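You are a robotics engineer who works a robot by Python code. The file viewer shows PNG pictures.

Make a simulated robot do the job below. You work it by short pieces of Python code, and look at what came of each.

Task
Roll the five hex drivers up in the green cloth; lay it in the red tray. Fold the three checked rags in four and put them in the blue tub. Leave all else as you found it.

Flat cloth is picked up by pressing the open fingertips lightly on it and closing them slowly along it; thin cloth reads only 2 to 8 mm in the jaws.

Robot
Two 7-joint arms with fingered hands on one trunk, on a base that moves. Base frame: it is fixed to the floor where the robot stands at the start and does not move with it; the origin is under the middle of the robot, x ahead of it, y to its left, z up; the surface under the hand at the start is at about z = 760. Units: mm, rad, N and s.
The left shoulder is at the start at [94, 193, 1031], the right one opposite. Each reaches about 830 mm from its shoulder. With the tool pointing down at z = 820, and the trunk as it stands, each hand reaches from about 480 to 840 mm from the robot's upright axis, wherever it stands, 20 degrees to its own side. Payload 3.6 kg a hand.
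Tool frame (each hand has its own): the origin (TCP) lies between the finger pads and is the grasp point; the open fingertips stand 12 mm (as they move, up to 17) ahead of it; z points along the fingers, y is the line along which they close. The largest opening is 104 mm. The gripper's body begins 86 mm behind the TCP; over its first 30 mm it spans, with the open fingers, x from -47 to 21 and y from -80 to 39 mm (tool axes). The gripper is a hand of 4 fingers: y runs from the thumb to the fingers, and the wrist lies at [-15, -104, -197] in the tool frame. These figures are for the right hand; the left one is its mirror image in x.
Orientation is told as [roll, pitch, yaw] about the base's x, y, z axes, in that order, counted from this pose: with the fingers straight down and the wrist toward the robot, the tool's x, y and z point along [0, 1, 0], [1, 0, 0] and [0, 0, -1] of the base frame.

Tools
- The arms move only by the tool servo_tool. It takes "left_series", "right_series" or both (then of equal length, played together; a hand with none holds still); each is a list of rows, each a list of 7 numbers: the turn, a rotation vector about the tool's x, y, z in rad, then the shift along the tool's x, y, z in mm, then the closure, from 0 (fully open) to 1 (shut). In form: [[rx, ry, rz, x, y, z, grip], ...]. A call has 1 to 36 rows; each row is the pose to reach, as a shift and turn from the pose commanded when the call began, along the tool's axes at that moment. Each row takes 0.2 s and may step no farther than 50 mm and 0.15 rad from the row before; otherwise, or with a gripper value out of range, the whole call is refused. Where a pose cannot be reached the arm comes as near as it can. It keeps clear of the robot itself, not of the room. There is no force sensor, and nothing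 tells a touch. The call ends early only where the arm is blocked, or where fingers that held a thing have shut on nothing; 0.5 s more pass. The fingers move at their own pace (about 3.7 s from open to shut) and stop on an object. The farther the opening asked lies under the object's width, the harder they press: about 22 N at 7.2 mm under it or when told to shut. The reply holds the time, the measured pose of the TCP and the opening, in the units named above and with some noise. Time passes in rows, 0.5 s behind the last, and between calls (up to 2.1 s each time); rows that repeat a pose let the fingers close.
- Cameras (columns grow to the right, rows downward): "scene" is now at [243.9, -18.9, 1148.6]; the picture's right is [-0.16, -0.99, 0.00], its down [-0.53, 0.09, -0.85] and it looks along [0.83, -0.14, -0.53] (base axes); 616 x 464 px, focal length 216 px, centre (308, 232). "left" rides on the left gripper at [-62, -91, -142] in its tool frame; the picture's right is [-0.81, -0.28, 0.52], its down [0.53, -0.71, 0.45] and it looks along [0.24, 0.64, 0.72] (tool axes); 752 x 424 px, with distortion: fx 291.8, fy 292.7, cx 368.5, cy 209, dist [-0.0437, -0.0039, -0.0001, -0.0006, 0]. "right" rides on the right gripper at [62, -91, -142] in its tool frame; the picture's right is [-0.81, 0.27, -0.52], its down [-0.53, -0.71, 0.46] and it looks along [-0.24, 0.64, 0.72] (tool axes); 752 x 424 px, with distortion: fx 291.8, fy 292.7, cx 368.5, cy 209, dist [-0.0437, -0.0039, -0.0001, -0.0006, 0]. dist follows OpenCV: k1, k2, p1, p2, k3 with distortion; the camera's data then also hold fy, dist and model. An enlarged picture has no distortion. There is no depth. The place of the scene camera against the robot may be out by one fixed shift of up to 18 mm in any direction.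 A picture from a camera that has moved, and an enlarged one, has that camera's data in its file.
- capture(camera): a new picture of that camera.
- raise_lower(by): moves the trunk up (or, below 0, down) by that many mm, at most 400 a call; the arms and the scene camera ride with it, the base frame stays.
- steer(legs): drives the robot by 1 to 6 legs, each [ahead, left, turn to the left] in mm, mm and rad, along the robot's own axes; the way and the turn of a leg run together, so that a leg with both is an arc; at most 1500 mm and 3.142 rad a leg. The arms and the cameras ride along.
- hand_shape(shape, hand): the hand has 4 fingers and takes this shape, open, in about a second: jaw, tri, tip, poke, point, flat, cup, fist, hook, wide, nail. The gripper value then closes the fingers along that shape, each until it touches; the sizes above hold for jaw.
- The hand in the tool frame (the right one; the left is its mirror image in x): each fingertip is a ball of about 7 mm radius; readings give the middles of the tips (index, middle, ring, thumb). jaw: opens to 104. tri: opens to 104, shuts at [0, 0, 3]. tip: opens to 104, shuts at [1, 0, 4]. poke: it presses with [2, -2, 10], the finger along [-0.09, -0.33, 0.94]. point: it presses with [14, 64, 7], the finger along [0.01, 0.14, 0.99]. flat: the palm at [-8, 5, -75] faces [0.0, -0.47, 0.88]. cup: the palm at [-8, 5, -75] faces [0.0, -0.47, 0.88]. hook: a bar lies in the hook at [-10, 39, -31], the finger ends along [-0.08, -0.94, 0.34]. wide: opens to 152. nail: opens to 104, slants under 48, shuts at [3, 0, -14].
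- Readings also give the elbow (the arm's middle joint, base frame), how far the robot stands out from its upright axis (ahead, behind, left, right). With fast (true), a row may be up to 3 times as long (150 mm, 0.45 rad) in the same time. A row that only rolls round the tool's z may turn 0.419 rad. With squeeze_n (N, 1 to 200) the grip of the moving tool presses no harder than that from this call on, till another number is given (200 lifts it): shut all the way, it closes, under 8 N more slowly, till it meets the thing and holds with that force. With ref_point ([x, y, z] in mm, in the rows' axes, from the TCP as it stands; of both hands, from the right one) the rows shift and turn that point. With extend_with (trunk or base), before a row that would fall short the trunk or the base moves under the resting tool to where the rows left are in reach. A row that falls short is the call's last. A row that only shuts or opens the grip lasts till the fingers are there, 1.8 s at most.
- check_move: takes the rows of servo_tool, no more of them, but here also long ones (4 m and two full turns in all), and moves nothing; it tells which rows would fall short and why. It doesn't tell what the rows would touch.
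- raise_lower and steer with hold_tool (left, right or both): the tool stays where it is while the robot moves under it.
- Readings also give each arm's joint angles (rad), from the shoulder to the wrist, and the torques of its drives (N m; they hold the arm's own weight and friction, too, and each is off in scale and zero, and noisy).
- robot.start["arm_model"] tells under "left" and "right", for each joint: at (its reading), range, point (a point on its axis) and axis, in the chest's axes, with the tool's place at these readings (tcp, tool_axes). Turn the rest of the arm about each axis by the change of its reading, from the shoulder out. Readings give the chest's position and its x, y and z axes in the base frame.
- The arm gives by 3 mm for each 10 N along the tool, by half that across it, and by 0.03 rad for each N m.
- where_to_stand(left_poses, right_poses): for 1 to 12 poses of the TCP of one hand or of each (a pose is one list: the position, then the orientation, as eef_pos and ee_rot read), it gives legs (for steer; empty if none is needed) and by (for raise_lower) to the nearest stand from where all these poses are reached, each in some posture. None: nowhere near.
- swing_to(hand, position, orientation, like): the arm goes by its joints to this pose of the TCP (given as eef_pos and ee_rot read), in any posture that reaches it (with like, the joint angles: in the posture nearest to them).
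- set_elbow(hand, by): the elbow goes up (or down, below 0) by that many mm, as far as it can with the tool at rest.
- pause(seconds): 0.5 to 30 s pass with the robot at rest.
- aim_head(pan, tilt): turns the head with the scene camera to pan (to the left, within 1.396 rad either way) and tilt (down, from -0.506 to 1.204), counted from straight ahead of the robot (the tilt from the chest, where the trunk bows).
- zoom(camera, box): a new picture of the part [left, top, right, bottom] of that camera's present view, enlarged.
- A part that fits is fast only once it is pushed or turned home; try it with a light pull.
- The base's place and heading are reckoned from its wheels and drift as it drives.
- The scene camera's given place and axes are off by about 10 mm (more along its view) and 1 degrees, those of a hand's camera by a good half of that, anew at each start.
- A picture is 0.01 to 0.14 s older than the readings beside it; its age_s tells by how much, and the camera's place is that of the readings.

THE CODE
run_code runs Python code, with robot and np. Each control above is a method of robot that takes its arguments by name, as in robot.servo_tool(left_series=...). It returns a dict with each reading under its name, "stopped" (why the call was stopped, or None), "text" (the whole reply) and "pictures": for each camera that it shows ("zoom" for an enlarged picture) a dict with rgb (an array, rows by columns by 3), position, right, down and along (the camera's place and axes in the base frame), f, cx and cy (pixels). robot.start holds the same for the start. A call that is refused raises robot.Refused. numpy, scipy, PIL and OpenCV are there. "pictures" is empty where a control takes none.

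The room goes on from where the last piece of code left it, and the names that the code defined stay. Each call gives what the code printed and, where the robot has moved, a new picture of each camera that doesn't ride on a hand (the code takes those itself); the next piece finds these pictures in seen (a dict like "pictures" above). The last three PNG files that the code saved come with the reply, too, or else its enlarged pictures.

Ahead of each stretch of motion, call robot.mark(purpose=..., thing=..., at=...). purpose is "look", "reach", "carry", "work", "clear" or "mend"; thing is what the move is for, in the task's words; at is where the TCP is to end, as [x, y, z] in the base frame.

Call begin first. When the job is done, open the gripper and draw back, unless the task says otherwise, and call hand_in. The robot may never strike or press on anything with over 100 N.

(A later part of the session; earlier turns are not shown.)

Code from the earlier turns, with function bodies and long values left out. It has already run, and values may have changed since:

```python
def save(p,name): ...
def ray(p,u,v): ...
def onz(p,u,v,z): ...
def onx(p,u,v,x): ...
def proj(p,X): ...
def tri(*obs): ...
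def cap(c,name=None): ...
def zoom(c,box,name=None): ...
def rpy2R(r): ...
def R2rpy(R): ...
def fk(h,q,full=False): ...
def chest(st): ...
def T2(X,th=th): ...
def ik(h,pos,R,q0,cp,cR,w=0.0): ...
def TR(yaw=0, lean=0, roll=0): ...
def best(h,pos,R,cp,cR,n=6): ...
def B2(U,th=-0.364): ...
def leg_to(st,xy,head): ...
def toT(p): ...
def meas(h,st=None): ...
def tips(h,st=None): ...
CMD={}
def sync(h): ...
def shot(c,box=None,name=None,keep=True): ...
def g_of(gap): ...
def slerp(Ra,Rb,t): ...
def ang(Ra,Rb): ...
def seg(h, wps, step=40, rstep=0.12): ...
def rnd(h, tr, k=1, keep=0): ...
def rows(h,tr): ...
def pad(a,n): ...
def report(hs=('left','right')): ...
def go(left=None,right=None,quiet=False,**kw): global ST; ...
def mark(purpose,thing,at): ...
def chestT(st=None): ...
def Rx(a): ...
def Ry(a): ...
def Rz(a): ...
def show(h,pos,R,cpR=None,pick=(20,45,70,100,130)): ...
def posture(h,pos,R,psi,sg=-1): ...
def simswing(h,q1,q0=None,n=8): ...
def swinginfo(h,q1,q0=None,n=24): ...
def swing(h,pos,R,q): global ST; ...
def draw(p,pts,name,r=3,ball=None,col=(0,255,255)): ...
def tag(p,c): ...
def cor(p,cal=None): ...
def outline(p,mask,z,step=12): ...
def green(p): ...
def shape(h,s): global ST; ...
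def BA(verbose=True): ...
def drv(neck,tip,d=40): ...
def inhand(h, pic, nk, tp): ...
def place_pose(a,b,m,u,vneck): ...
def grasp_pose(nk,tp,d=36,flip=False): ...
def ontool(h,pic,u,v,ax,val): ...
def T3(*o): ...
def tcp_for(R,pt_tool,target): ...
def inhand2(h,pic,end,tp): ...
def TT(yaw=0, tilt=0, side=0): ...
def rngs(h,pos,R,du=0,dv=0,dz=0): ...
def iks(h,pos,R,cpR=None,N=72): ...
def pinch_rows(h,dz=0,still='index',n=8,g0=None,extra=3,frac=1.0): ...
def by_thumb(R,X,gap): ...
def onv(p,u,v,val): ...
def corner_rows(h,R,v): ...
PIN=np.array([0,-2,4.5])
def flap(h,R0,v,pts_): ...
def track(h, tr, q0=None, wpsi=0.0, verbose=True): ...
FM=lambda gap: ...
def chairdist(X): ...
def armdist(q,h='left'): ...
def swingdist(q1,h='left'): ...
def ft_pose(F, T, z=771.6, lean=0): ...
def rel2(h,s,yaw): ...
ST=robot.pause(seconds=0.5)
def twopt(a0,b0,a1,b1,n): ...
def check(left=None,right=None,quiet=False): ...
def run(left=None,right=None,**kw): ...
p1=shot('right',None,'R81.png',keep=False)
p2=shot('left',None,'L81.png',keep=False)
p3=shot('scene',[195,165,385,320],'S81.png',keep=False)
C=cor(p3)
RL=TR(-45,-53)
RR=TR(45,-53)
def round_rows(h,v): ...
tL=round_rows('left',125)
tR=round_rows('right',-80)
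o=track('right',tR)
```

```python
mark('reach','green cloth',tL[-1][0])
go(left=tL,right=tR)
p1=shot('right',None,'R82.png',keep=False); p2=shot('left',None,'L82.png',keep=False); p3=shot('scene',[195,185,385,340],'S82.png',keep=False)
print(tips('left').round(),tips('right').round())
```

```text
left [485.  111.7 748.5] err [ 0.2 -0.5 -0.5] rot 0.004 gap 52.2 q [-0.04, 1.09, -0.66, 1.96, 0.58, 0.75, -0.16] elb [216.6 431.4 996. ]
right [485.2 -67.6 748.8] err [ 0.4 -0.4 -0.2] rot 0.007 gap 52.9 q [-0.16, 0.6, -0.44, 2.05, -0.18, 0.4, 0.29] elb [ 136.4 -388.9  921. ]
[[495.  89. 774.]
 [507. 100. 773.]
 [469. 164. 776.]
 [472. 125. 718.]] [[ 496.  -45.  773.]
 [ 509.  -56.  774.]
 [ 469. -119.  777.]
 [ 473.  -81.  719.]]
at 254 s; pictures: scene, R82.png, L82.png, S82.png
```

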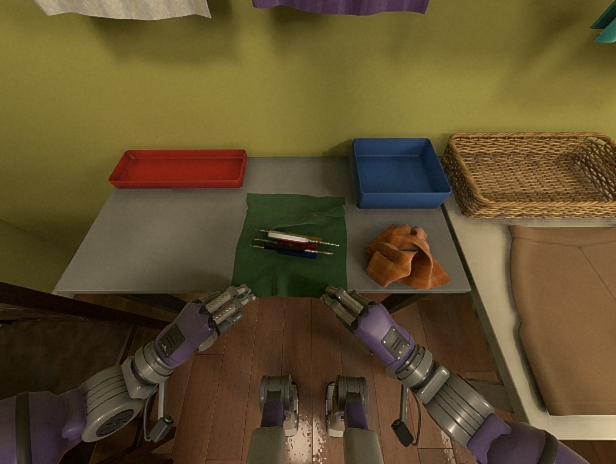

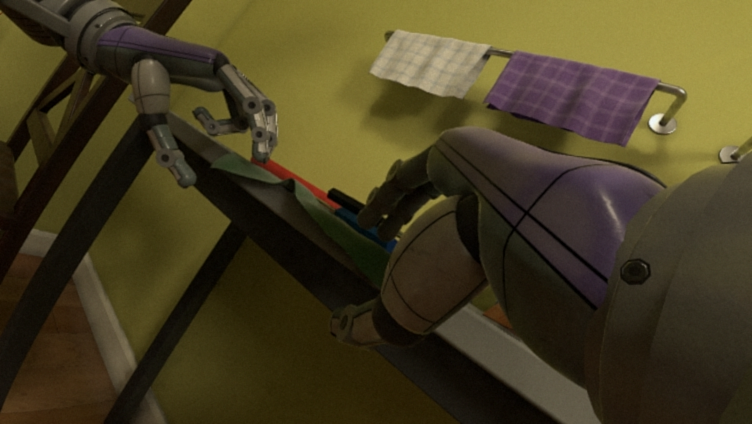

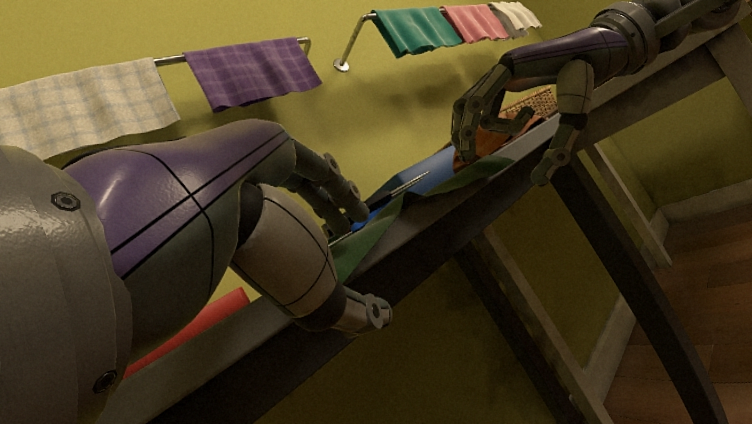

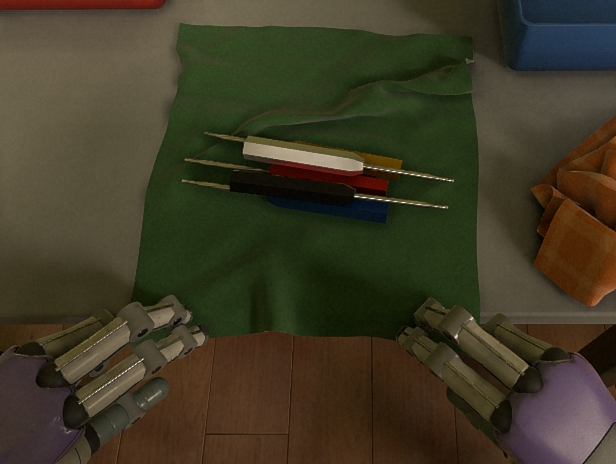

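```python
tL=corner_rows('left',RL,125); tR=corner_rows('right',RR,-80)
mark('reach','green cloth',tL[-1][0])
run(tL,tR,squeeze_n=8)
p1=shot('right',[170,90,470,330],'R83.png',keep=False); p2=shot('left',[270,90,570,330],'L83.png',keep=False); p3=shot('scene',[195,185,385,340],'S83.png',keep=False)
print(ST['left_fingertips'],ST['right_fingertips'])
```

```text
left [504.1 123.7 766.4] err [-0.2 -0.   1. ] rot 0.006 gap 0.0 q [-0.04, 1.15, -0.61, 2.0, 0.62, 0.73, -0.13] elb [ 227.   440.7 1010. ]
right [503.6 -78.8 767.1] err [-0.6 -0.   1.7] rot 0.006 gap 0.0 q [-0.13, 0.65, -0.42, 2.1, -0.15, 0.36, 0.34] elb [ 149.3 -403.3  924. ]
[[-10.0, 0.9, 4.1], [7.9, 5.5, 6.2], [24.5, -6.6, -56.6], [0.1, -7.9, 4.4]] [[9.5, 2.3, 3.1], [-7.7, 3.3, 6.5], [-24.7, -6.8, -55.8], [-0.6, -9.1, 3.8]]
at 260 s; pictures: scene, R83.png, L83.png, S83.png
```

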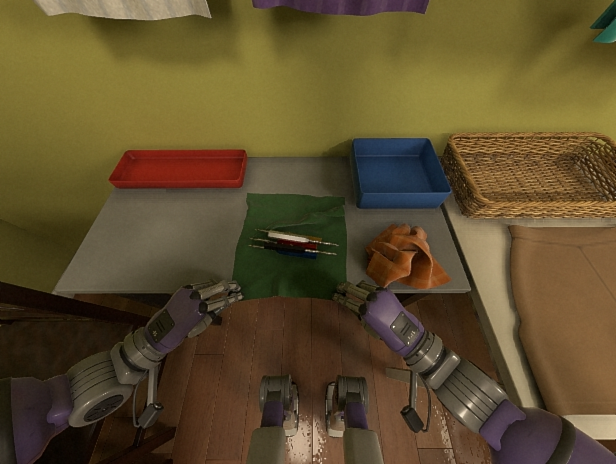

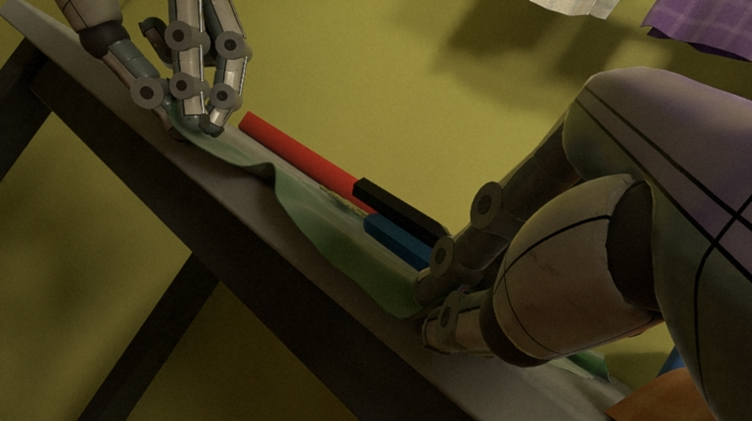

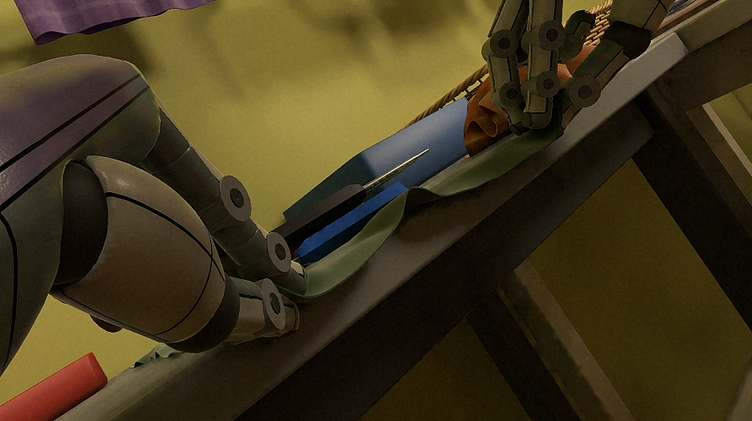

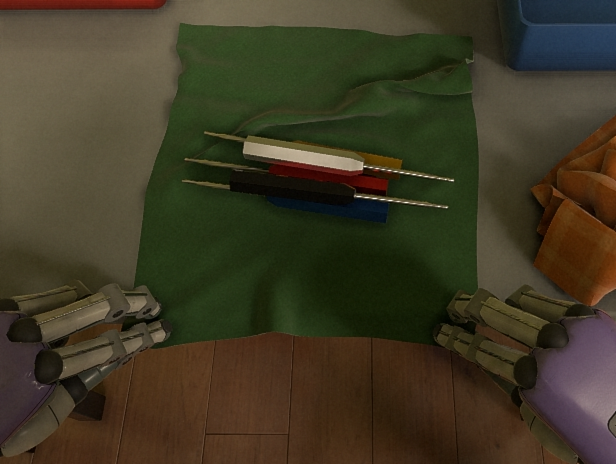

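```python
def involute(L,du,th,extra=0,circ=((589,770),(594,781),(620,781),(634,770)),r=10,sg=1):
    # point of a string of length L (from under the first circle) wound to the angle th round the circles
    C=[np.array(c,float) for c in circ]; free=L+extra; k=0; t=np.radians(th)
    while k+1<len(C):
        d=C[k+1]-C[k]; a=np.arctan2(d[1],-sg*d[0])%(2*np.pi)
        if t<=a: break
        free-=np.linalg.norm(d); k+=1
    free-=r*t
    T=C[k]+r*np.array([-sg*np.sin(t),-np.cos(t)])
    X=T+free*np.array([-sg*np.cos(t),np.sin(t)]); return X[0]+du,X[1]
def pinrows(h,W):
    return seg(h,[(tcp_for(R,PIN,X),R,None,1) for X,R in W])
for h in ('left','right'): p,R=CMD[h]; print(p+R@PIN)
TH1=[8,18,29,40,51,62,73,84,95,105]
def stage(h,ths,ex,le):
    s=1 if h=='left' else -1; L=92 if s>0 else 78; v0=123 if s>0 else -78
    W=[]
    for th,e,l in zip(ths,ex,le):
        u,z=involute(L,7*s,th,e); W.append(((u,v0-5*th/200+s*2,z),TR(-45*s,l)))
    return W
ex=[0,0,1,1,2,2,3,3,3,3]; le=[-53,-52,-50,-47,-44,-41,-38,-35,-32,-29]
WL=stage('left',TH1,ex,le); WR=stage('right',TH1,ex,le)
print(np.array([w[0] for w in WL]).round(),np.array([w[0] for w in WR]).round())
tL=pinrows('left',WL); tR=pinrows('right',WR)
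TH2=[116,128,140,152,164,176,188,200]; le2=[-25,-21,-17,-13,-9,-6,-3,0]
W2L=stage('left',TH2,[2,1,0,0,0,0,0,0],le2); W2R=stage('right',TH2,[2,1,0,0,0,0,0,0],le2)
o=track('left',tL+[(tcp_for(R,PIN,X),R,1) for X,R in W2L]); o=track('right',tR+[(tcp_for(R,PIN,X),R,1) for X,R in W2R])
print(np.array([w[0] for w in W2L]).round(),np.array([w[0] for w in W2R]).round())
```

```text
[506.  122.  761.1]
[506.  -77.  761.1]
[[505. 125. 773.]
 [508. 125. 788.]
 [514. 124. 804.]
 [524. 124. 818.]
 [535. 124. 830.]
 [548. 123. 839.]
 [562. 123. 846.]
 [578. 123. 849.]
 [593. 123. 849.]
 [606. 122. 847.]] [[505. -80. 771.]
 [508. -80. 784.]
 [512. -81. 797.]
 [520. -81. 809.]
 [529. -81. 819.]
 [541. -82. 826.]
 [552. -82. 832.]
 [565. -82. 835.]
 [578. -82. 835.]
 [589. -83. 833.]]
126 [-0.12, 1.16, -0.53, 2.04, 0.62, 0.71, -0.12] step 0.09 [ 220.  443. 1018.]
126 [-0.16, 1.21, -0.47, 2.11, 0.69, 0.67, -0.17] step 0.07 [ 225.  449. 1032.]
126 [-0.2, 1.28, -0.42, 2.19, 0.81, 0.62, -0.24] step 0.12 [ 235.  457. 1050.]
122 [-0.3, 1.31, -0.27, 2.27, 0.9, 0.52, -0.28] step 0.15 [ 238.  461. 1063.]
118 [-0.36, 1.34, -0.14, 2.33, 1.03, 0.42, -0.34] step 0.13 [ 243.  465. 1074.]
110 [-0.37, 1.32, -0.03, 2.37, 1.11, 0.27, -0.36] step 0.15 [ 239.  463. 1070.]
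102 [-0.29, 1.28, 0.01, 2.39, 1.31, 0.11, -0.51] step 0.2 [ 237.  461. 1061.]
86 [-0.15, 1.11, 0.04, 2.39, 1.24, -0.18, -0.43] step 0.29 [ 219.  442. 1018.]
78 [-0.01, 1.05, 0.01, 2.38, 1.16, -0.35, -0.33] step 0.17 [229. 433. 995.]
74 [0.12, 1.04, -0.05, 2.36, 1.1, -0.46, -0.24] step 0.13 [246. 430. 984.]
70 [0.26, 1.01, -0.13, 2.33, 1.05, -0.58, -0.17] step 0.14 [267. 425. 973.]
66 [0.38, 0.98, -0.2, 2.3, 1.02, -0.71, -0.14] step 0.13 [285. 417. 961.]
62 [0.48, 0.93, -0.25, 2.26, 1.0, -0.83, -0.13] step 0.12 [301. 407. 949.]
58 [0.55, 0.87, -0.29, 2.22, 0.97, -0.95, -0.13] step 0.12 [316. 395. 936.]
58 [0.64, 0.87, -0.37, 2.19, 0.95, -1.01, -0.09] step 0.09 [333. 393. 937.]
58 [0.69, 0.86, -0.43, 2.16, 0.93, -1.05, -0.07] step 0.06 [345. 390. 937.]
58 [0.75, 0.85, -0.48, 2.13, 0.91, -1.1, -0.05] step 0.05 [355. 387. 937.]
58 [0.8, 0.84, -0.53, 2.12, 0.9, -1.15, -0.02] step 0.05 [366. 384. 938.]
62 [-0.14, 0.68, -0.41, 2.13, -0.1, 0.34, 0.3] step 0.05 [ 149. -409.  929.]
62 [-0.15, 0.7, -0.4, 2.19, -0.09, 0.28, 0.31] step 0.07 [ 151. -416.  934.]
62 [-0.14, 0.74, -0.4, 2.27, -0.05, 0.18, 0.3] step 0.1 [ 158. -425.  938.]
62 [-0.1, 0.79, -0.41, 2.34, 0.23, 0.05, 0.08] step 0.27 [ 172. -437.  942.]
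58 [-0.07, 0.78, -0.37, 2.4, 0.51, -0.1, -0.17] step 0.29 [ 177. -435.  937.]
54 [-0.02, 0.76, -0.35, 2.44, 0.5, -0.24, -0.12] step 0.14 [ 186. -431.  929.]
50 [0.05, 0.73, -0.33, 2.47, 0.53, -0.39, -0.11] step 0.15 [ 197. -424.  918.]
46 [0.12, 0.69, -0.32, 2.47, 0.57, -0.53, -0.11] step 0.14 [ 212. -415.  905.]
42 [0.2, 0.64, -0.31, 2.47, 0.6, -0.67, -0.12] step 0.13 [ 227. -403.  892.]
42 [0.29, 0.65, -0.35, 2.45, 0.59, -0.75, -0.06] step 0.09 [ 250. -404.  889.]
42 [0.39, 0.65, -0.39, 2.42, 0.58, -0.86, -0.0] step 0.1 [ 276. -404.  887.]
42 [0.48, 0.65, -0.44, 2.39, 0.57, -0.95, 0.04] step 0.09 [ 298. -402.  886.]
42 [0.56, 0.64, -0.48, 2.36, 0.58, -1.04, 0.06] step 0.09 [ 318. -399.  885.]
42 [0.63, 0.63, -0.53, 2.33, 0.58, -1.12, 0.09] step 0.08 [ 336. -394.  886.]
42 [0.7, 0.61, -0.57, 2.29, 0.59, -1.19, 0.11] step 0.08 [ 353. -390.  887.]
42 [0.74, 0.6, -0.6, 2.26, 0.59, -1.24, 0.12] step 0.05 [ 363. -385.  887.]
42 [0.78, 0.58, -0.63, 2.24, 0.6, -1.3, 0.13] step 0.06 [ 374. -381.  888.]
42 [0.82, 0.57, -0.66, 2.22, 0.61, -1.36, 0.15] step 0.06 [ 386. -377.  890.]
[[619. 122. 841.]
 [629. 122. 833.]
 [637. 122. 824.]
 [643. 121. 815.]
 [648. 121. 805.]
 [649. 121. 794.]
 [649. 120. 788.]
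 [648. 120. 784.]] [[599. -83. 828.]
 [607. -83. 822.]
 [612. -84. 815.]
 [617. -84. 808.]
 [620. -84. 801.]
 [621. -84. 793.]
 [621. -85. 790.]
 [621. -85. 789.]]
at 260 s; pictures: none, as the robot has not moved
```

```python
mark('work','green cloth',tL[-1][0])
run(tL,tR)
p1=shot('right',None,'R84.png',keep=False); p2=shot('left',None,'L84.png',keep=False); p3=shot('scene',[195,165,385,320],'S84.png',keep=False)
```

```text
left [605.7 122.2 851.6] err [-0.2 -0.4  0. ] rot 0.001 gap 0.0 q [0.86, 1.46, -1.0, 2.37, 2.88, 0.18, -1.82] elb [ 316.6  469.5 1092. ]
right [587.5 -83.3 837.7] err [-0.7 -0.4 -0.3] rot 0.003 gap 0.0 q [0.53, 0.96, -0.68, 2.45, 0.25, -0.6, 0.49] elb [ 306.5 -467.5  947. ]
at 262 s; pictures: scene, R84.png, L84.png, S84.png
```

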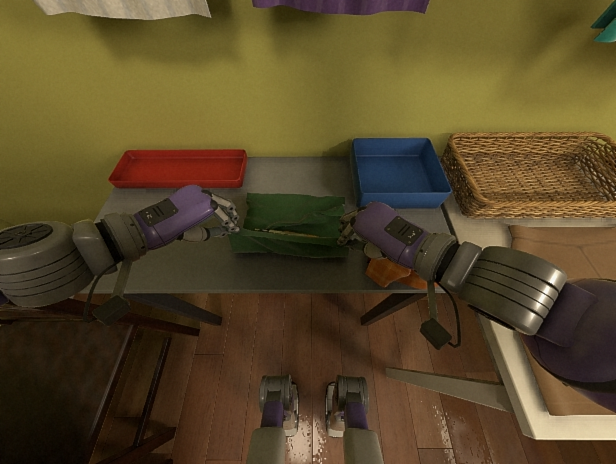

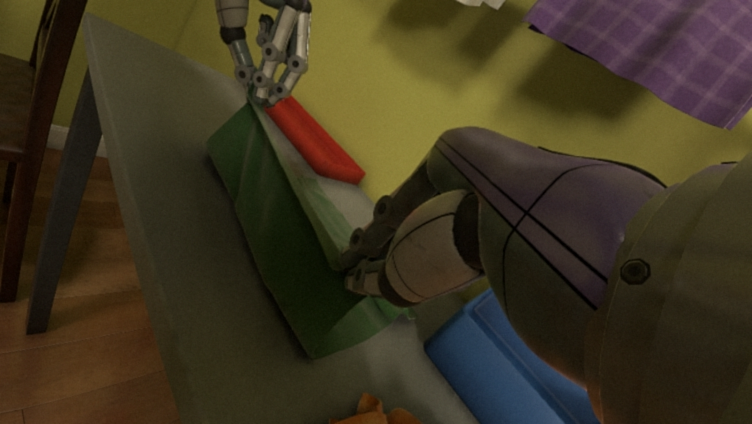

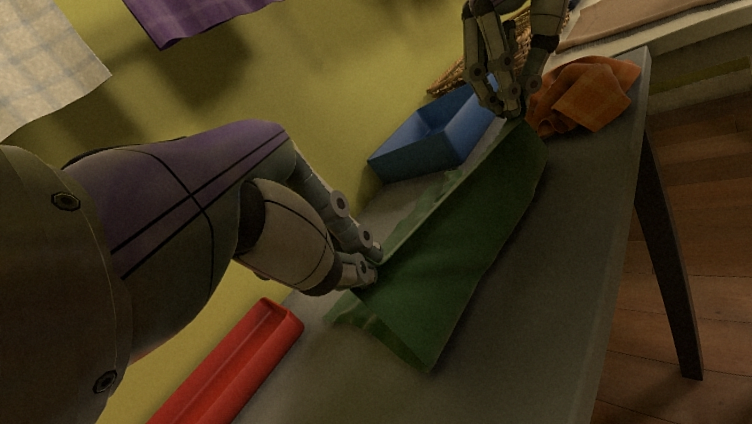

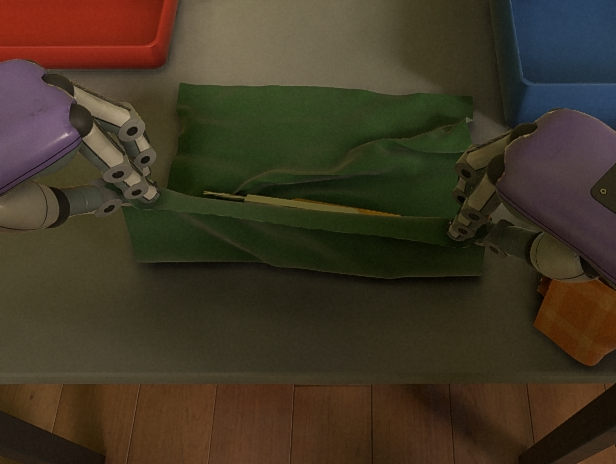

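```python
print([j['range'] for j in robot.start['arm_model']['left']['joints']] if 'joints' in robot.start['arm_model']['left'] else robot.start['arm_model']['left'].keys())
def stage2(h,Rend,W):
    R0=CMD[h][1]; n=len(W)
    return pinrows(h,[(X,slerp(R0,Rend,(i+1)/n)) for i,(X,_) in enumerate(W)])
for name,Re in [('Ry64',Ry(np.radians(64))@RL),('up45',TR(-45,0)),('TT(-40,20,-25)',TT(-40,20,-25)),('TT(-60,20,-25)',TT(-60,20,-25)),('TT(-75,20,-15)',TT(-75,20,-15)),('TT(-20,15,-20)',TT(-20,15,-20))]:
    t=stage2('left',Re,W2L); print(name,round(ang(CMD['left'][1],Re),2),Re[:,2].round(2),check(t,None)); o=track('left',t,verbose=False)
    if o: print('   ',[np.round(x[1][4:],2).tolist() for x in o[1::2]],o[-1][0],o[-1][3].round())
```

```text
dict_keys(['at', 'range', 'point', 'axis', 'slides', 'tcp', 'tool_axes'])
Ry64 0.87 [-0.3 -0.6 -0.8] True
    [[2.52, 0.16, -1.08], [2.0, 0.06, -0.29], [2.42, -0.14, -0.55], [2.54, -0.3, -0.48]] 114 [ 437.  432. 1106.]
8 rows: left hand would fall short: row 4, 5, 6, 7, 8 (row 4: joint 3, 5 at its end (1 is at the shoulder); short by 6.0 mm and 0.052 rad; another posture of the arm reaches the last pose; with extend_with the robot looks for a place from
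up45 0.51 [ 0.  0. -1.] False
    [[2.82, 0.27, -1.54], [0.68, -0.42, 0.55], [0.79, -0.53, 0.5], [0.89, -0.65, 0.48]] 98 [ 436.  429. 1085.]
TT(-40,20,-25) 0.72 [-0.3 -0.4 -0.8] True
    [[2.53, 0.1, -1.15], [2.03, -0.15, -0.51], [2.33, -0.33, -0.69], [2.44, -0.53, -0.67]] 110 [ 453.  421. 1099.]
TT(-60,20,-25) 0.73 [-0.3 -0.4 -0.8] True
    [[2.75, -0.03, -1.47], [2.66, -0.29, -1.28], [2.69, -0.54, -1.24], [2.71, -0.78, -1.21]] 110 [ 468.  408. 1085.]
TT(-75,20,-15) 0.84 [-0.3 -0.2 -0.9] True
    [[2.37, -0.06, -1.12], [2.55, -0.35, -1.24], [2.58, -0.63, -1.25], [2.59, -0.9, -1.26]] 110 [ 490.  391. 1094.]
8 rows: left hand would fall short: row 4, 5, 6, 7, 8 (row 4: joint 3, 5 at its end (1 is at the shoulder); short by 4.0 mm and 0.052 rad; another posture of the arm reaches the last pose; with extend_with the robot looks for a place from
TT(-20,15,-20) 0.79 [-0.3 -0.3 -0.9] False
    [[2.83, 0.25, -1.41], [0.87, -0.38, 0.65], [1.1, -0.47, 0.6], [1.31, -0.58, 0.58]] 98 [ 424.  434. 1078.]
at 262 s; pictures: scene
```

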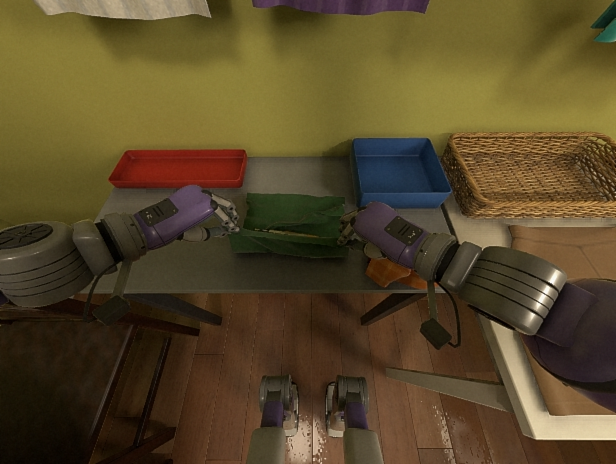

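```python
W2L[-1]=((651,120,783),None); W2L[-2]=((651,120,788),None); W2R[-1]=((625,-85,789),None); W2R[-2]=((624,-85,790),None); W2R[-3]=((623,-84,794),None)
tL=stage2('left',TT(-52,24,-25),W2L); tR=stage2('right',TT(48,24,16),W2R)
o=track('left',tL); o=track('right',tR)
mark('work','green cloth',tL[-1][0])
run(tL,tR)
p1=shot('right',None,'R85.png',keep=False); p2=shot('left',None,'L85.png',keep=False); p3=shot('scene',[215,175,365,300],'S85.png',keep=False)
```

```text
110 [2.02, 1.4, -2.16, 2.27, 2.62, 0.11, -1.39] step 1.17 [ 357.  466. 1121.]
114 [2.24, 1.31, -2.37, 2.18, 1.65, 0.04, -0.3] step 1.09 [ 386.  458. 1136.]
106 [1.84, 1.31, -1.89, 2.08, 2.12, -0.19, -0.75] step 0.49 [ 384.  456. 1106.]
106 [1.84, 1.24, -1.88, 1.97, 2.31, -0.3, -0.88] step 0.19 [ 402.  449. 1102.]
106 [1.83, 1.18, -1.86, 1.86, 2.41, -0.43, -0.92] step 0.12 [ 419.  440. 1097.]
106 [1.81, 1.12, -1.84, 1.75, 2.47, -0.55, -0.94] step 0.12 [ 436.  430. 1089.]
106 [1.8, 1.05, -1.83, 1.64, 2.52, -0.67, -0.94] step 0.12 [ 451.  419. 1083.]
106 [1.78, 0.99, -1.82, 1.53, 2.55, -0.79, -0.94] step 0.12 [ 466.  407. 1076.]
66 [0.67, 0.97, -0.74, 2.39, 0.47, -0.64, 0.42] step 0.22 [ 333. -469.  954.]
66 [0.77, 0.95, -0.76, 2.33, 0.68, -0.69, 0.33] step 0.21 [ 352. -466.  956.]
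66 [0.86, 0.93, -0.79, 2.26, 0.86, -0.74, 0.25] step 0.18 [ 369. -461.  957.]
66 [0.94, 0.91, -0.82, 2.18, 1.01, -0.79, 0.18] step 0.16 [ 385. -456.  959.]
66 [1.01, 0.88, -0.86, 2.1, 1.15, -0.85, 0.12] step 0.14 [ 401. -449.  960.]
66 [1.08, 0.85, -0.9, 2.01, 1.27, -0.91, 0.07] step 0.12 [ 416. -442.  961.]
66 [1.14, 0.81, -0.93, 1.92, 1.38, -0.98, 0.02] step 0.11 [ 430. -434.  963.]
66 [1.2, 0.78, -0.96, 1.83, 1.47, -1.05, -0.01] step 0.09 [ 445. -425.  965.]
left [653.9 119.1 787. ] err [-0.  -1.   0.1] rot 0.002 gap 0.0 q [1.76, 0.99, -1.78, 1.54, 2.51, -0.8, -0.91] elb [ 464.2  408.  1072. ]
right [628.2 -84.3 793.1] err [0.1 0.3 0.3] rot 0.003 gap 0.0 q [1.23, 0.79, -1.01, 1.83, 1.49, -1.02, 0.0] elb [ 448.9 -428.3  973. ]
at 266 s; pictures: scene, R85.png, L85.png, S85.png
```

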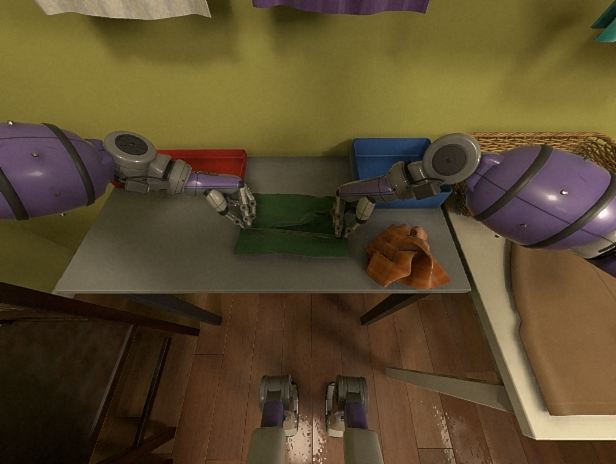

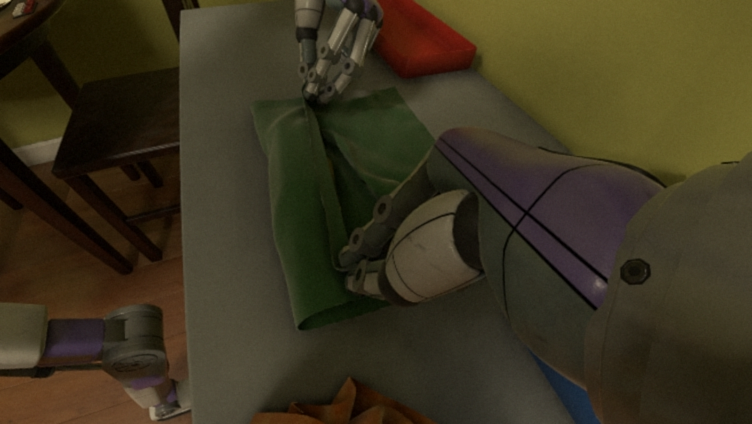

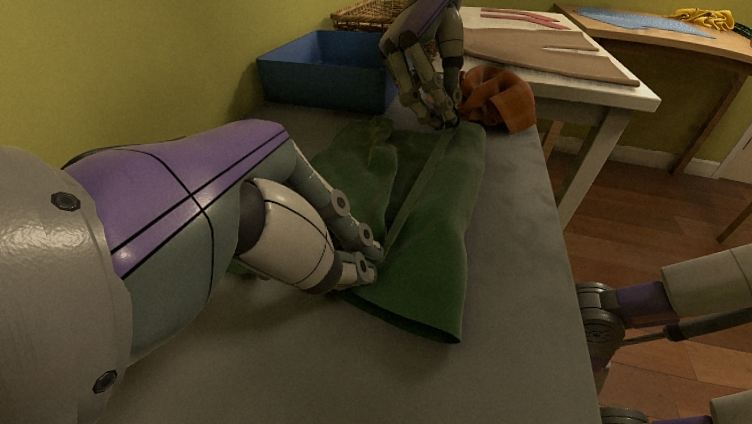

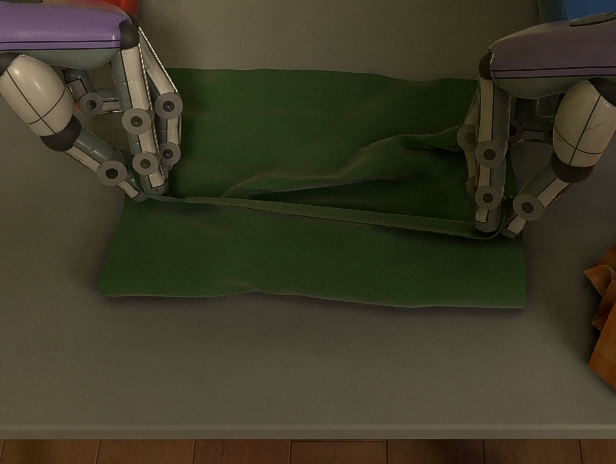

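```python
p1=shot('right',[210,60,450,345],'R86.png',keep=False); p2=shot('left',[290,90,530,355],'L86.png',keep=False)
C=cor(p3)
for a in [(100,296),(180,296),(250,291),(330,297),(420,307),(526,309)]: print(a,onz(C,*a,770).round())
for a in [(200,200),(300,208),(400,218),(300,216),(400,229)]: print(a,onz(C,*a,790).round())
```

```text
(100, 296) [585. 141. 770.]
(180, 296) [585.  96. 770.]
(250, 291) [589.  57. 770.]
(330, 297) [585.  11. 770.]
(420, 307) [579. -40. 770.]
(526, 309) [579. -99. 770.]
(200, 200) [637.  87. 790.]
(300, 208) [631.  29. 790.]
(400, 218) [625. -28. 790.]
(300, 216) [626.  28. 790.]
(400, 229) [618. -28. 790.]
at 266 s; pictures: R86.png, L86.png
```

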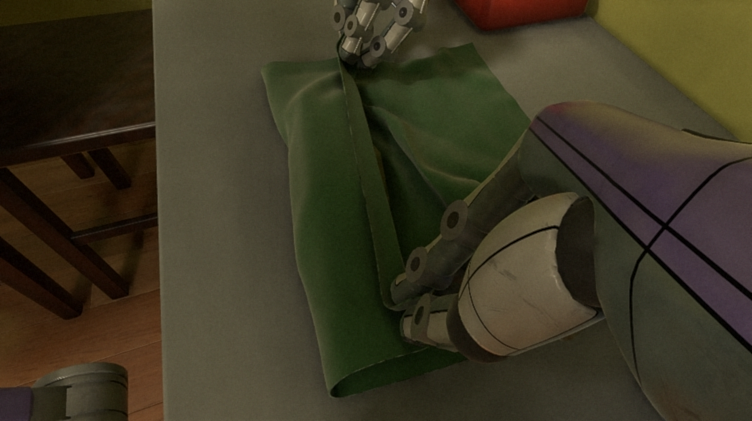

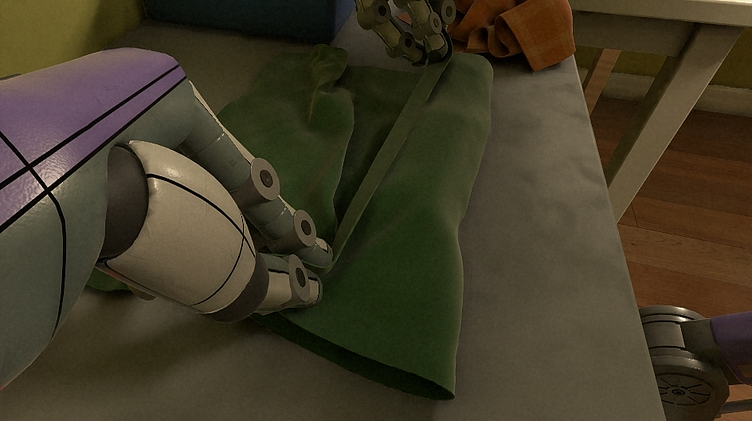

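```python
RLe=TT(-52,30,-25); RRe=TT(48,30,16)
tL=pinrows('left',[((652,120,779),slerp(CMD['left'][1],RLe,.5)),((653,120,774),RLe)]); tR=pinrows('right',[((628,-85,784),slerp(CMD['right'][1],RRe,.5)),((630,-85,777),RRe)])
for t in (tL,tR): t+= [(t[-1][0],t[-1][1],g_of(14))]
mark('work','green cloth',tL[-1][0])
run(tL,tR)
print(ST['left_fingertips'],ST['right_fingertips'])
p1=shot('right',[210,60,450,345],'R87.png',keep=False); p2=shot('left',[290,90,530,355],'L87.png',keep=False); p3=shot('scene',[215,175,365,300],'S87.png',keep=False)
```

```text
left [656.3 119.9 777.5] err [-0.  -0.  -0.1] rot 0.004 gap 14.1 q [1.7, 0.91, -1.72, 1.39, 2.5, -0.95, -0.89] elb [ 479.5  390.3 1057. ]
right [633.4 -84.6 780.5] err [ 0.  -0.2 -0. ] rot 0.006 gap 16.3 q [1.25, 0.73, -1.02, 1.69, 1.58, -1.1, -0.08] elb [ 460.8 -411.9  967. ]
[[-8.8, 13.9, 4.4], [8.4, 14.3, 3.5], [25.2, -7.2, -55.5], [0.1, -15.9, 3.2]] [[8.9, 14.0, 3.5], [-8.7, 15.1, 3.8], [-24.3, -6.8, -54.9], [-0.2, -14.9, 1.7]]
at 268 s; pictures: scene, R87.png, L87.png, S87.png
```

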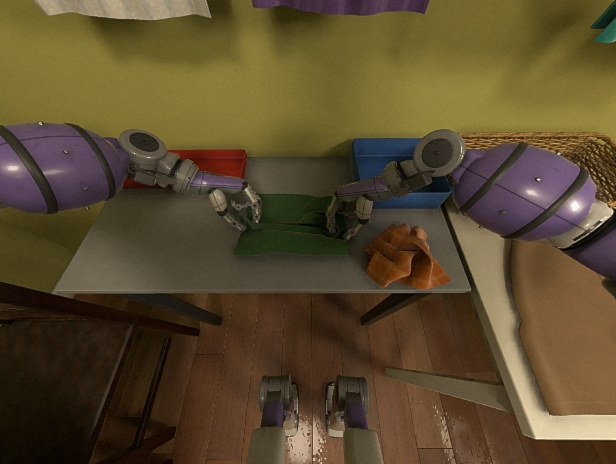

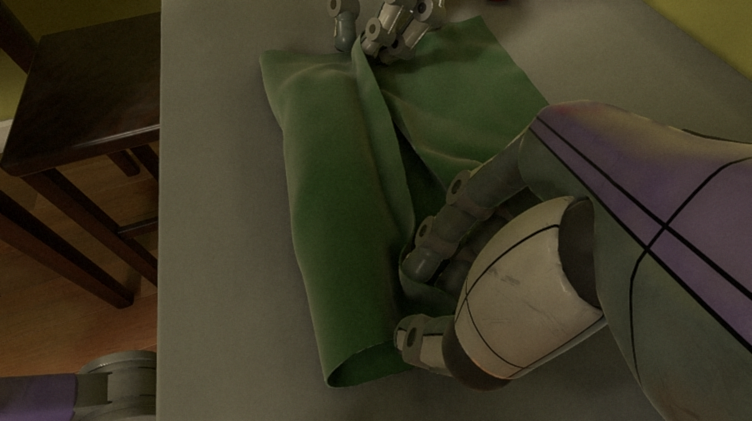

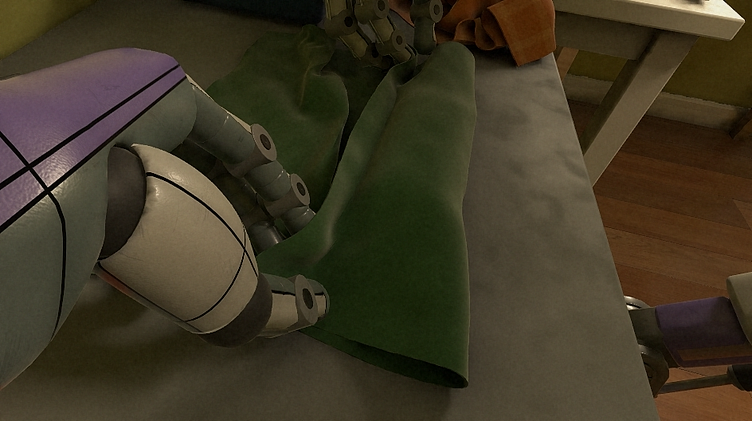

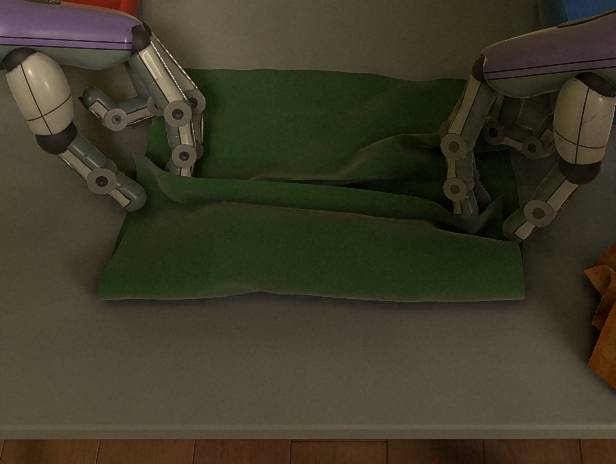

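```python
RL0=CMD['left'][1]; RR0=CMD['right'][1]; RLf=TR(-90); RRf=TR(85)
PL=[(664,121,781),(674,122,788),(686,122,798),(698,122,807),(710,121,813),(720,119,816),(728,117,816),(733,115,815)]
PR=[(641,-85,784),(651,-85,792),(661,-83,803),(671,-80,813),(682,-76,820),(692,-72,823),(700,-68,823),(706,-65,822)]
fr=[0.03,0.1,0.22,0.37,0.53,0.69,0.85,1]
tL=seg('left',[(p,slerp(RL0,RLf,f),14+22*f,1) for p,f in zip(PL,fr)]); tR=seg('right',[(p,slerp(RR0,RRf,f),16+20*f,1) for p,f in zip(PR,fr)])
print(ang(RL0,RLf),ang(RR0,RRf)); o=track('left',tL); o=track('right',tR); print(check(tL,tR))
pw=shot('scene',[330,125,470,225],'S88.png',keep=False)
```

```text
0.8555557761248584 0.8129244002454109
102 [1.71, 0.9, -1.71, 1.37, 2.49, -0.97, -0.89] step 0.02 [ 482.  388. 1058.]
102 [1.75, 0.88, -1.72, 1.35, 2.48, -0.98, -0.92] step 0.04 [ 489.  385. 1064.]
102 [1.81, 0.86, -1.75, 1.35, 2.45, -0.99, -0.95] step 0.06 [ 496.  381. 1074.]
102 [1.86, 0.85, -1.77, 1.36, 2.41, -0.99, -1.01] step 0.06 [ 503.  377. 1085.]
102 [1.91, 0.83, -1.79, 1.37, 2.36, -0.98, -1.07] step 0.06 [ 510.  372. 1094.]
102 [1.94, 0.81, -1.8, 1.39, 2.31, -0.97, -1.12] step 0.06 [ 514.  369. 1101.]
102 [1.97, 0.8, -1.81, 1.41, 2.24, -0.94, -1.18] step 0.06 [ 517.  366. 1106.]
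102 [1.98, 0.8, -1.82, 1.46, 2.17, -0.9, -1.22] step 0.07 [ 518.  366. 1109.]
66 [1.27, 0.71, -1.01, 1.67, 1.58, -1.13, -0.11] step 0.03 [ 465. -408.  967.]
66 [1.3, 0.7, -1.02, 1.65, 1.59, -1.14, -0.15] step 0.04 [ 473. -405.  972.]
66 [1.35, 0.69, -1.03, 1.65, 1.58, -1.16, -0.2] step 0.06 [ 483. -401.  980.]
66 [1.4, 0.67, -1.05, 1.65, 1.56, -1.17, -0.28] step 0.07 [ 492. -397.  987.]
66 [1.44, 0.65, -1.06, 1.65, 1.55, -1.18, -0.36] step 0.09 [ 500. -392.  993.]
66 [1.46, 0.63, -1.08, 1.64, 1.52, -1.17, -0.46] step 0.09 [ 507. -386.  996.]
66 [1.48, 0.62, -1.09, 1.64, 1.49, -1.17, -0.55] step 0.09 [ 511. -382.  998.]
66 [1.48, 0.61, -1.1, 1.65, 1.46, -1.16, -0.64] step 0.09 [ 513. -380.  998.]
True
at 268 s; pictures: scene, S88.png
```

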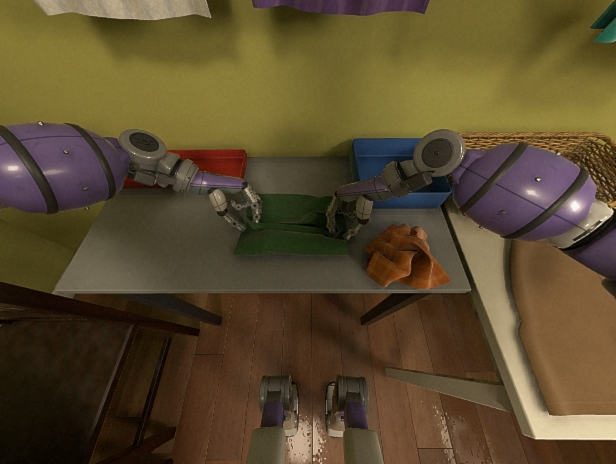

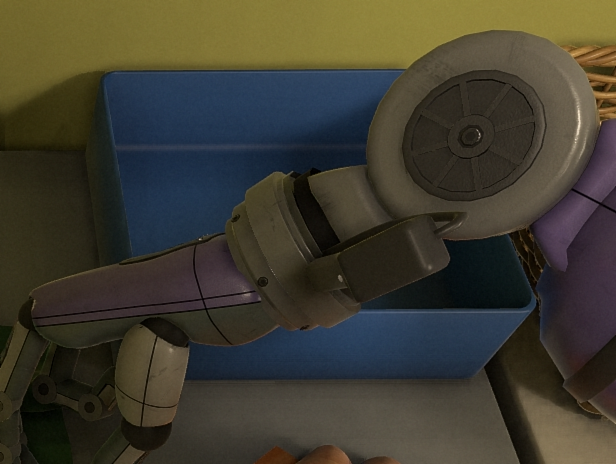

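```python
pl=shot('left',[230,0,490,146],'L88.png',keep=False)
W_=cor(pw)
for z in (810,820,830): print(z,[onz(W_,*a,z).round() for a in [(103,72),(533,306),(300,309)]])
print(onz(W_,470,378,760.4).round(),onz(W_,190,379,760.4).round())
```

```text
810 [array([ 904., -132.,  810.]), array([ 723., -333.,  810.]), array([ 721., -215.,  810.])]
820 [array([ 891., -129.,  820.]), array([ 714., -324.,  820.]), array([ 712., -210.,  820.])]
830 [array([ 877., -126.,  830.]), array([ 706., -316.,  830.]), array([ 704., -204.,  830.])]
[ 714. -324.  760.] [ 713. -171.  760.]
at 268 s; pictures: L88.png
```

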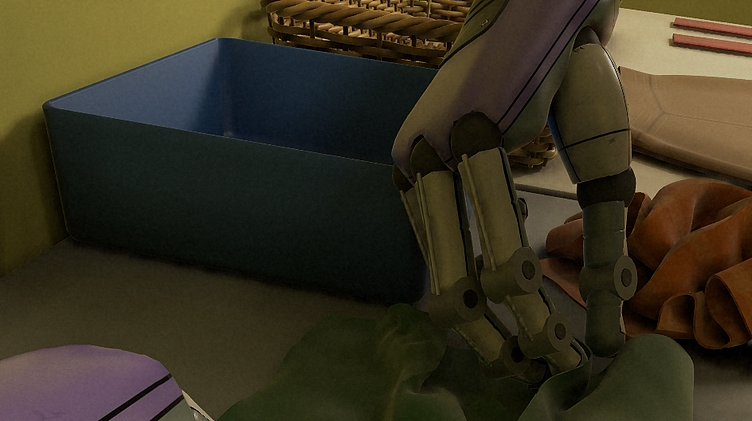

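```python
mark('reach','green cloth',tL[-1][0])
go(left=tL,right=tR)
p1=shot('right',None,'R89.png',keep=False); p2=shot('left',None,'L89.png',keep=False); p3=shot('scene',[215,175,365,300],'S89.png',keep=False)
```

```text
left [733.3 114.2 815.6] err [ 0.3 -0.8  0.6] rot 0.003 gap 35.1 q [1.92, 0.81, -1.72, 1.46, 2.09, -0.94, -1.18] elb [ 514.9  367.4 1098. ]
right [705.7 -64.9 822.1] err [-0.3  0.1  0.1] rot 0.003 gap 36.3 q [1.47, 0.6, -1.07, 1.66, 1.44, -1.17, -0.65] elb [ 511.  -377.8  994. ]
at 270 s; pictures: scene, R89.png, L89.png, S89.png
```

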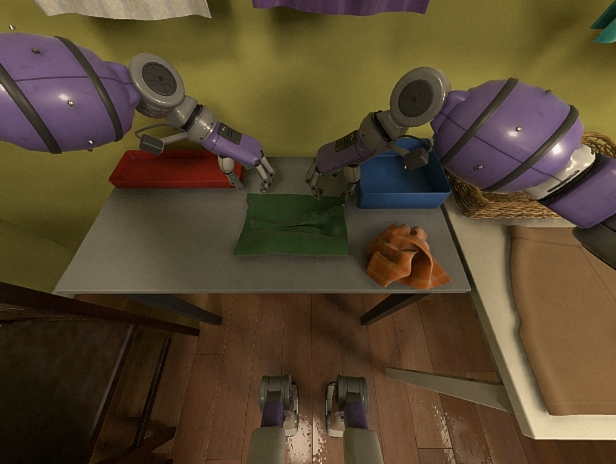

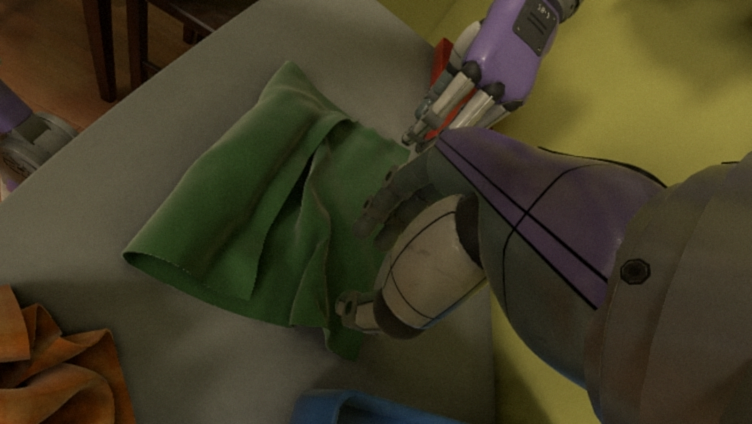

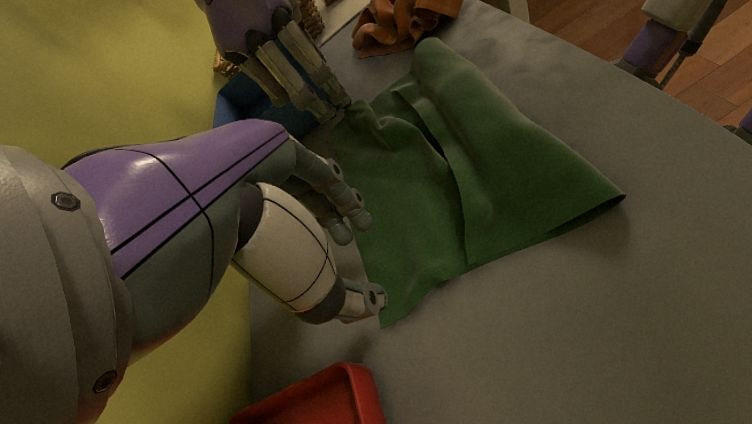

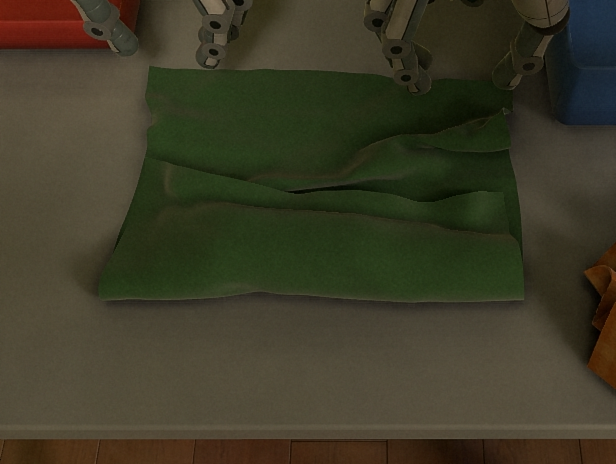

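```python
z1=shot('right',[110,50,430,380],'R90.png',keep=False); z2=shot('left',[320,30,640,340],'L90.png',keep=False); z3=shot('scene',[230,185,360,270],'S90.png',keep=False)
C=cor(p3)
for a in [(148,67),(200,68),(270,69),(370,75),(440,79),(513,84),(511,110),(511,150),(146,100),(147,140)]: print(a,onz(C,*a,762).round())
print('inner R corner',T3((p3,503,192),(p1,251,301)),'inner L corner',T3((p3,145,155),(p2,468,264)),'mid',T3((p3,290,193),(p2,447,160)))
print('far R',T3((p3,513,84),(p1,356,361)),'far L',T3((p3,148,67),(p2,381,329)))
```

```text
(148, 67) [758. 142. 762.]
(200, 68) [757. 106. 762.]
(270, 69) [757.  59. 762.]
(370, 75) [752.  -9. 762.]
(440, 79) [748. -57. 762.]
(513, 84) [ 744. -105.  762.]
(511, 110) [ 723. -102.  762.]
(511, 150) [ 691. -100.  762.]
(146, 100) [730. 139. 762.]
(147, 140) [698. 134. 762.]
inner R corner (array([658.7, -92.2, 764.4]), [0.3, 0.3]) inner L corner (array([681.6, 130.5, 769.5]), [0.2, 0.2]) mid (array([655. ,  39.6, 764.5]), [2.1, 2.1])
far R (array([ 738.7, -104. ,  768.8]), [0.2, 0.2]) far L (array([755.8, 140.4, 766.1]), [0.9, 0.9])
at 270 s; pictures: R90.png, L90.png, S90.png
```

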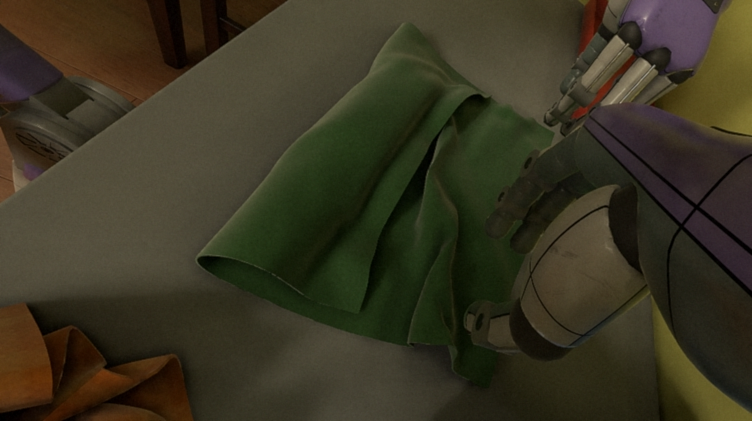

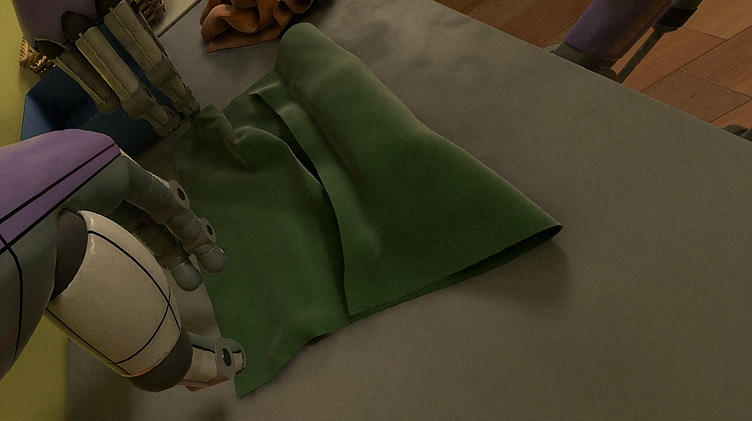

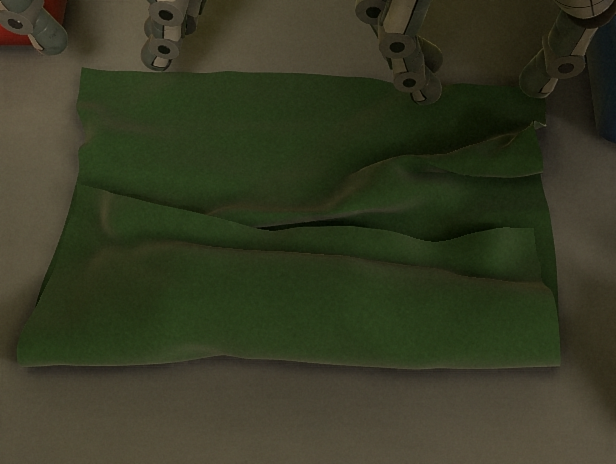

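```python
print(ST['left_fingertips'],ST['right_fingertips'])
RLf=TR(-90,-1.5); RRf=TR(88,-1.5)
tL=seg('left',[((738,111,800),RLf,37,1),((742,107,785),None,None,1),((742,106.5,776),None,None,1),((742,106.5,771.0),None,None,1),(None,None,None,1),((745,106.5,771.0),None,None,3)])
tR=seg('right',[((722,-66,808),RRf,37,1),((731,-67,790),None,None,1),((731,-67,777),None,None,1),((730,-67,771.0),None,None,1),(None,None,None,1),((752,-67,771.0),None,None,3)])
mark('work','green cloth',tL[-1][0])
run(tL,tR)
print(tips('left').round(1),tips('right').round(1))
p1=shot('right',[180,100,500,400],'R91.png',keep=False); p2=shot('left',[250,100,570,400],'L91.png',keep=False); p3=shot('scene',[215,160,365,285],'S91.png',keep=False)
```

```text
[[-8.6, 25.2, 4.0], [8.8, 24.8, 3.8], [25.2, -7.2, -55.5], [1.2, -26.3, 3.1]] [[9.2, 25.3, 3.4], [-9.0, 25.1, 3.6], [-24.3, -6.8, -54.9], [0.0, -24.9, 2.2]]
left [745.1 106.6 772.7] err [0.1 0.1 1.7] rot 0.007 gap 37.0 q [1.83, 0.73, -1.72, 1.31, 2.14, -0.9, -1.3] elb [ 525.6  347.9 1073. ]
right [750.5 -67.  773.1] err [-1.5  0.   2.1] rot 0.005 gap 37.4 q [1.46, 0.47, -1.06, 1.3, 1.51, -1.16, -0.96] elb [ 524.6 -340.5  981. ]
[[736.5  81.4 769.2]
 [753.7  79.9 769.3]
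 [770.  115.  828.1]
 [744.1 132.4 769.3]] [[741.7 -41.4 769.7]
 [760.4 -42.2 770. ]
 [774.5 -75.8 827.8]
 [748.8 -93.  768.9]]
at 272 s; pictures: scene, R91.png, L91.png, S91.png
```

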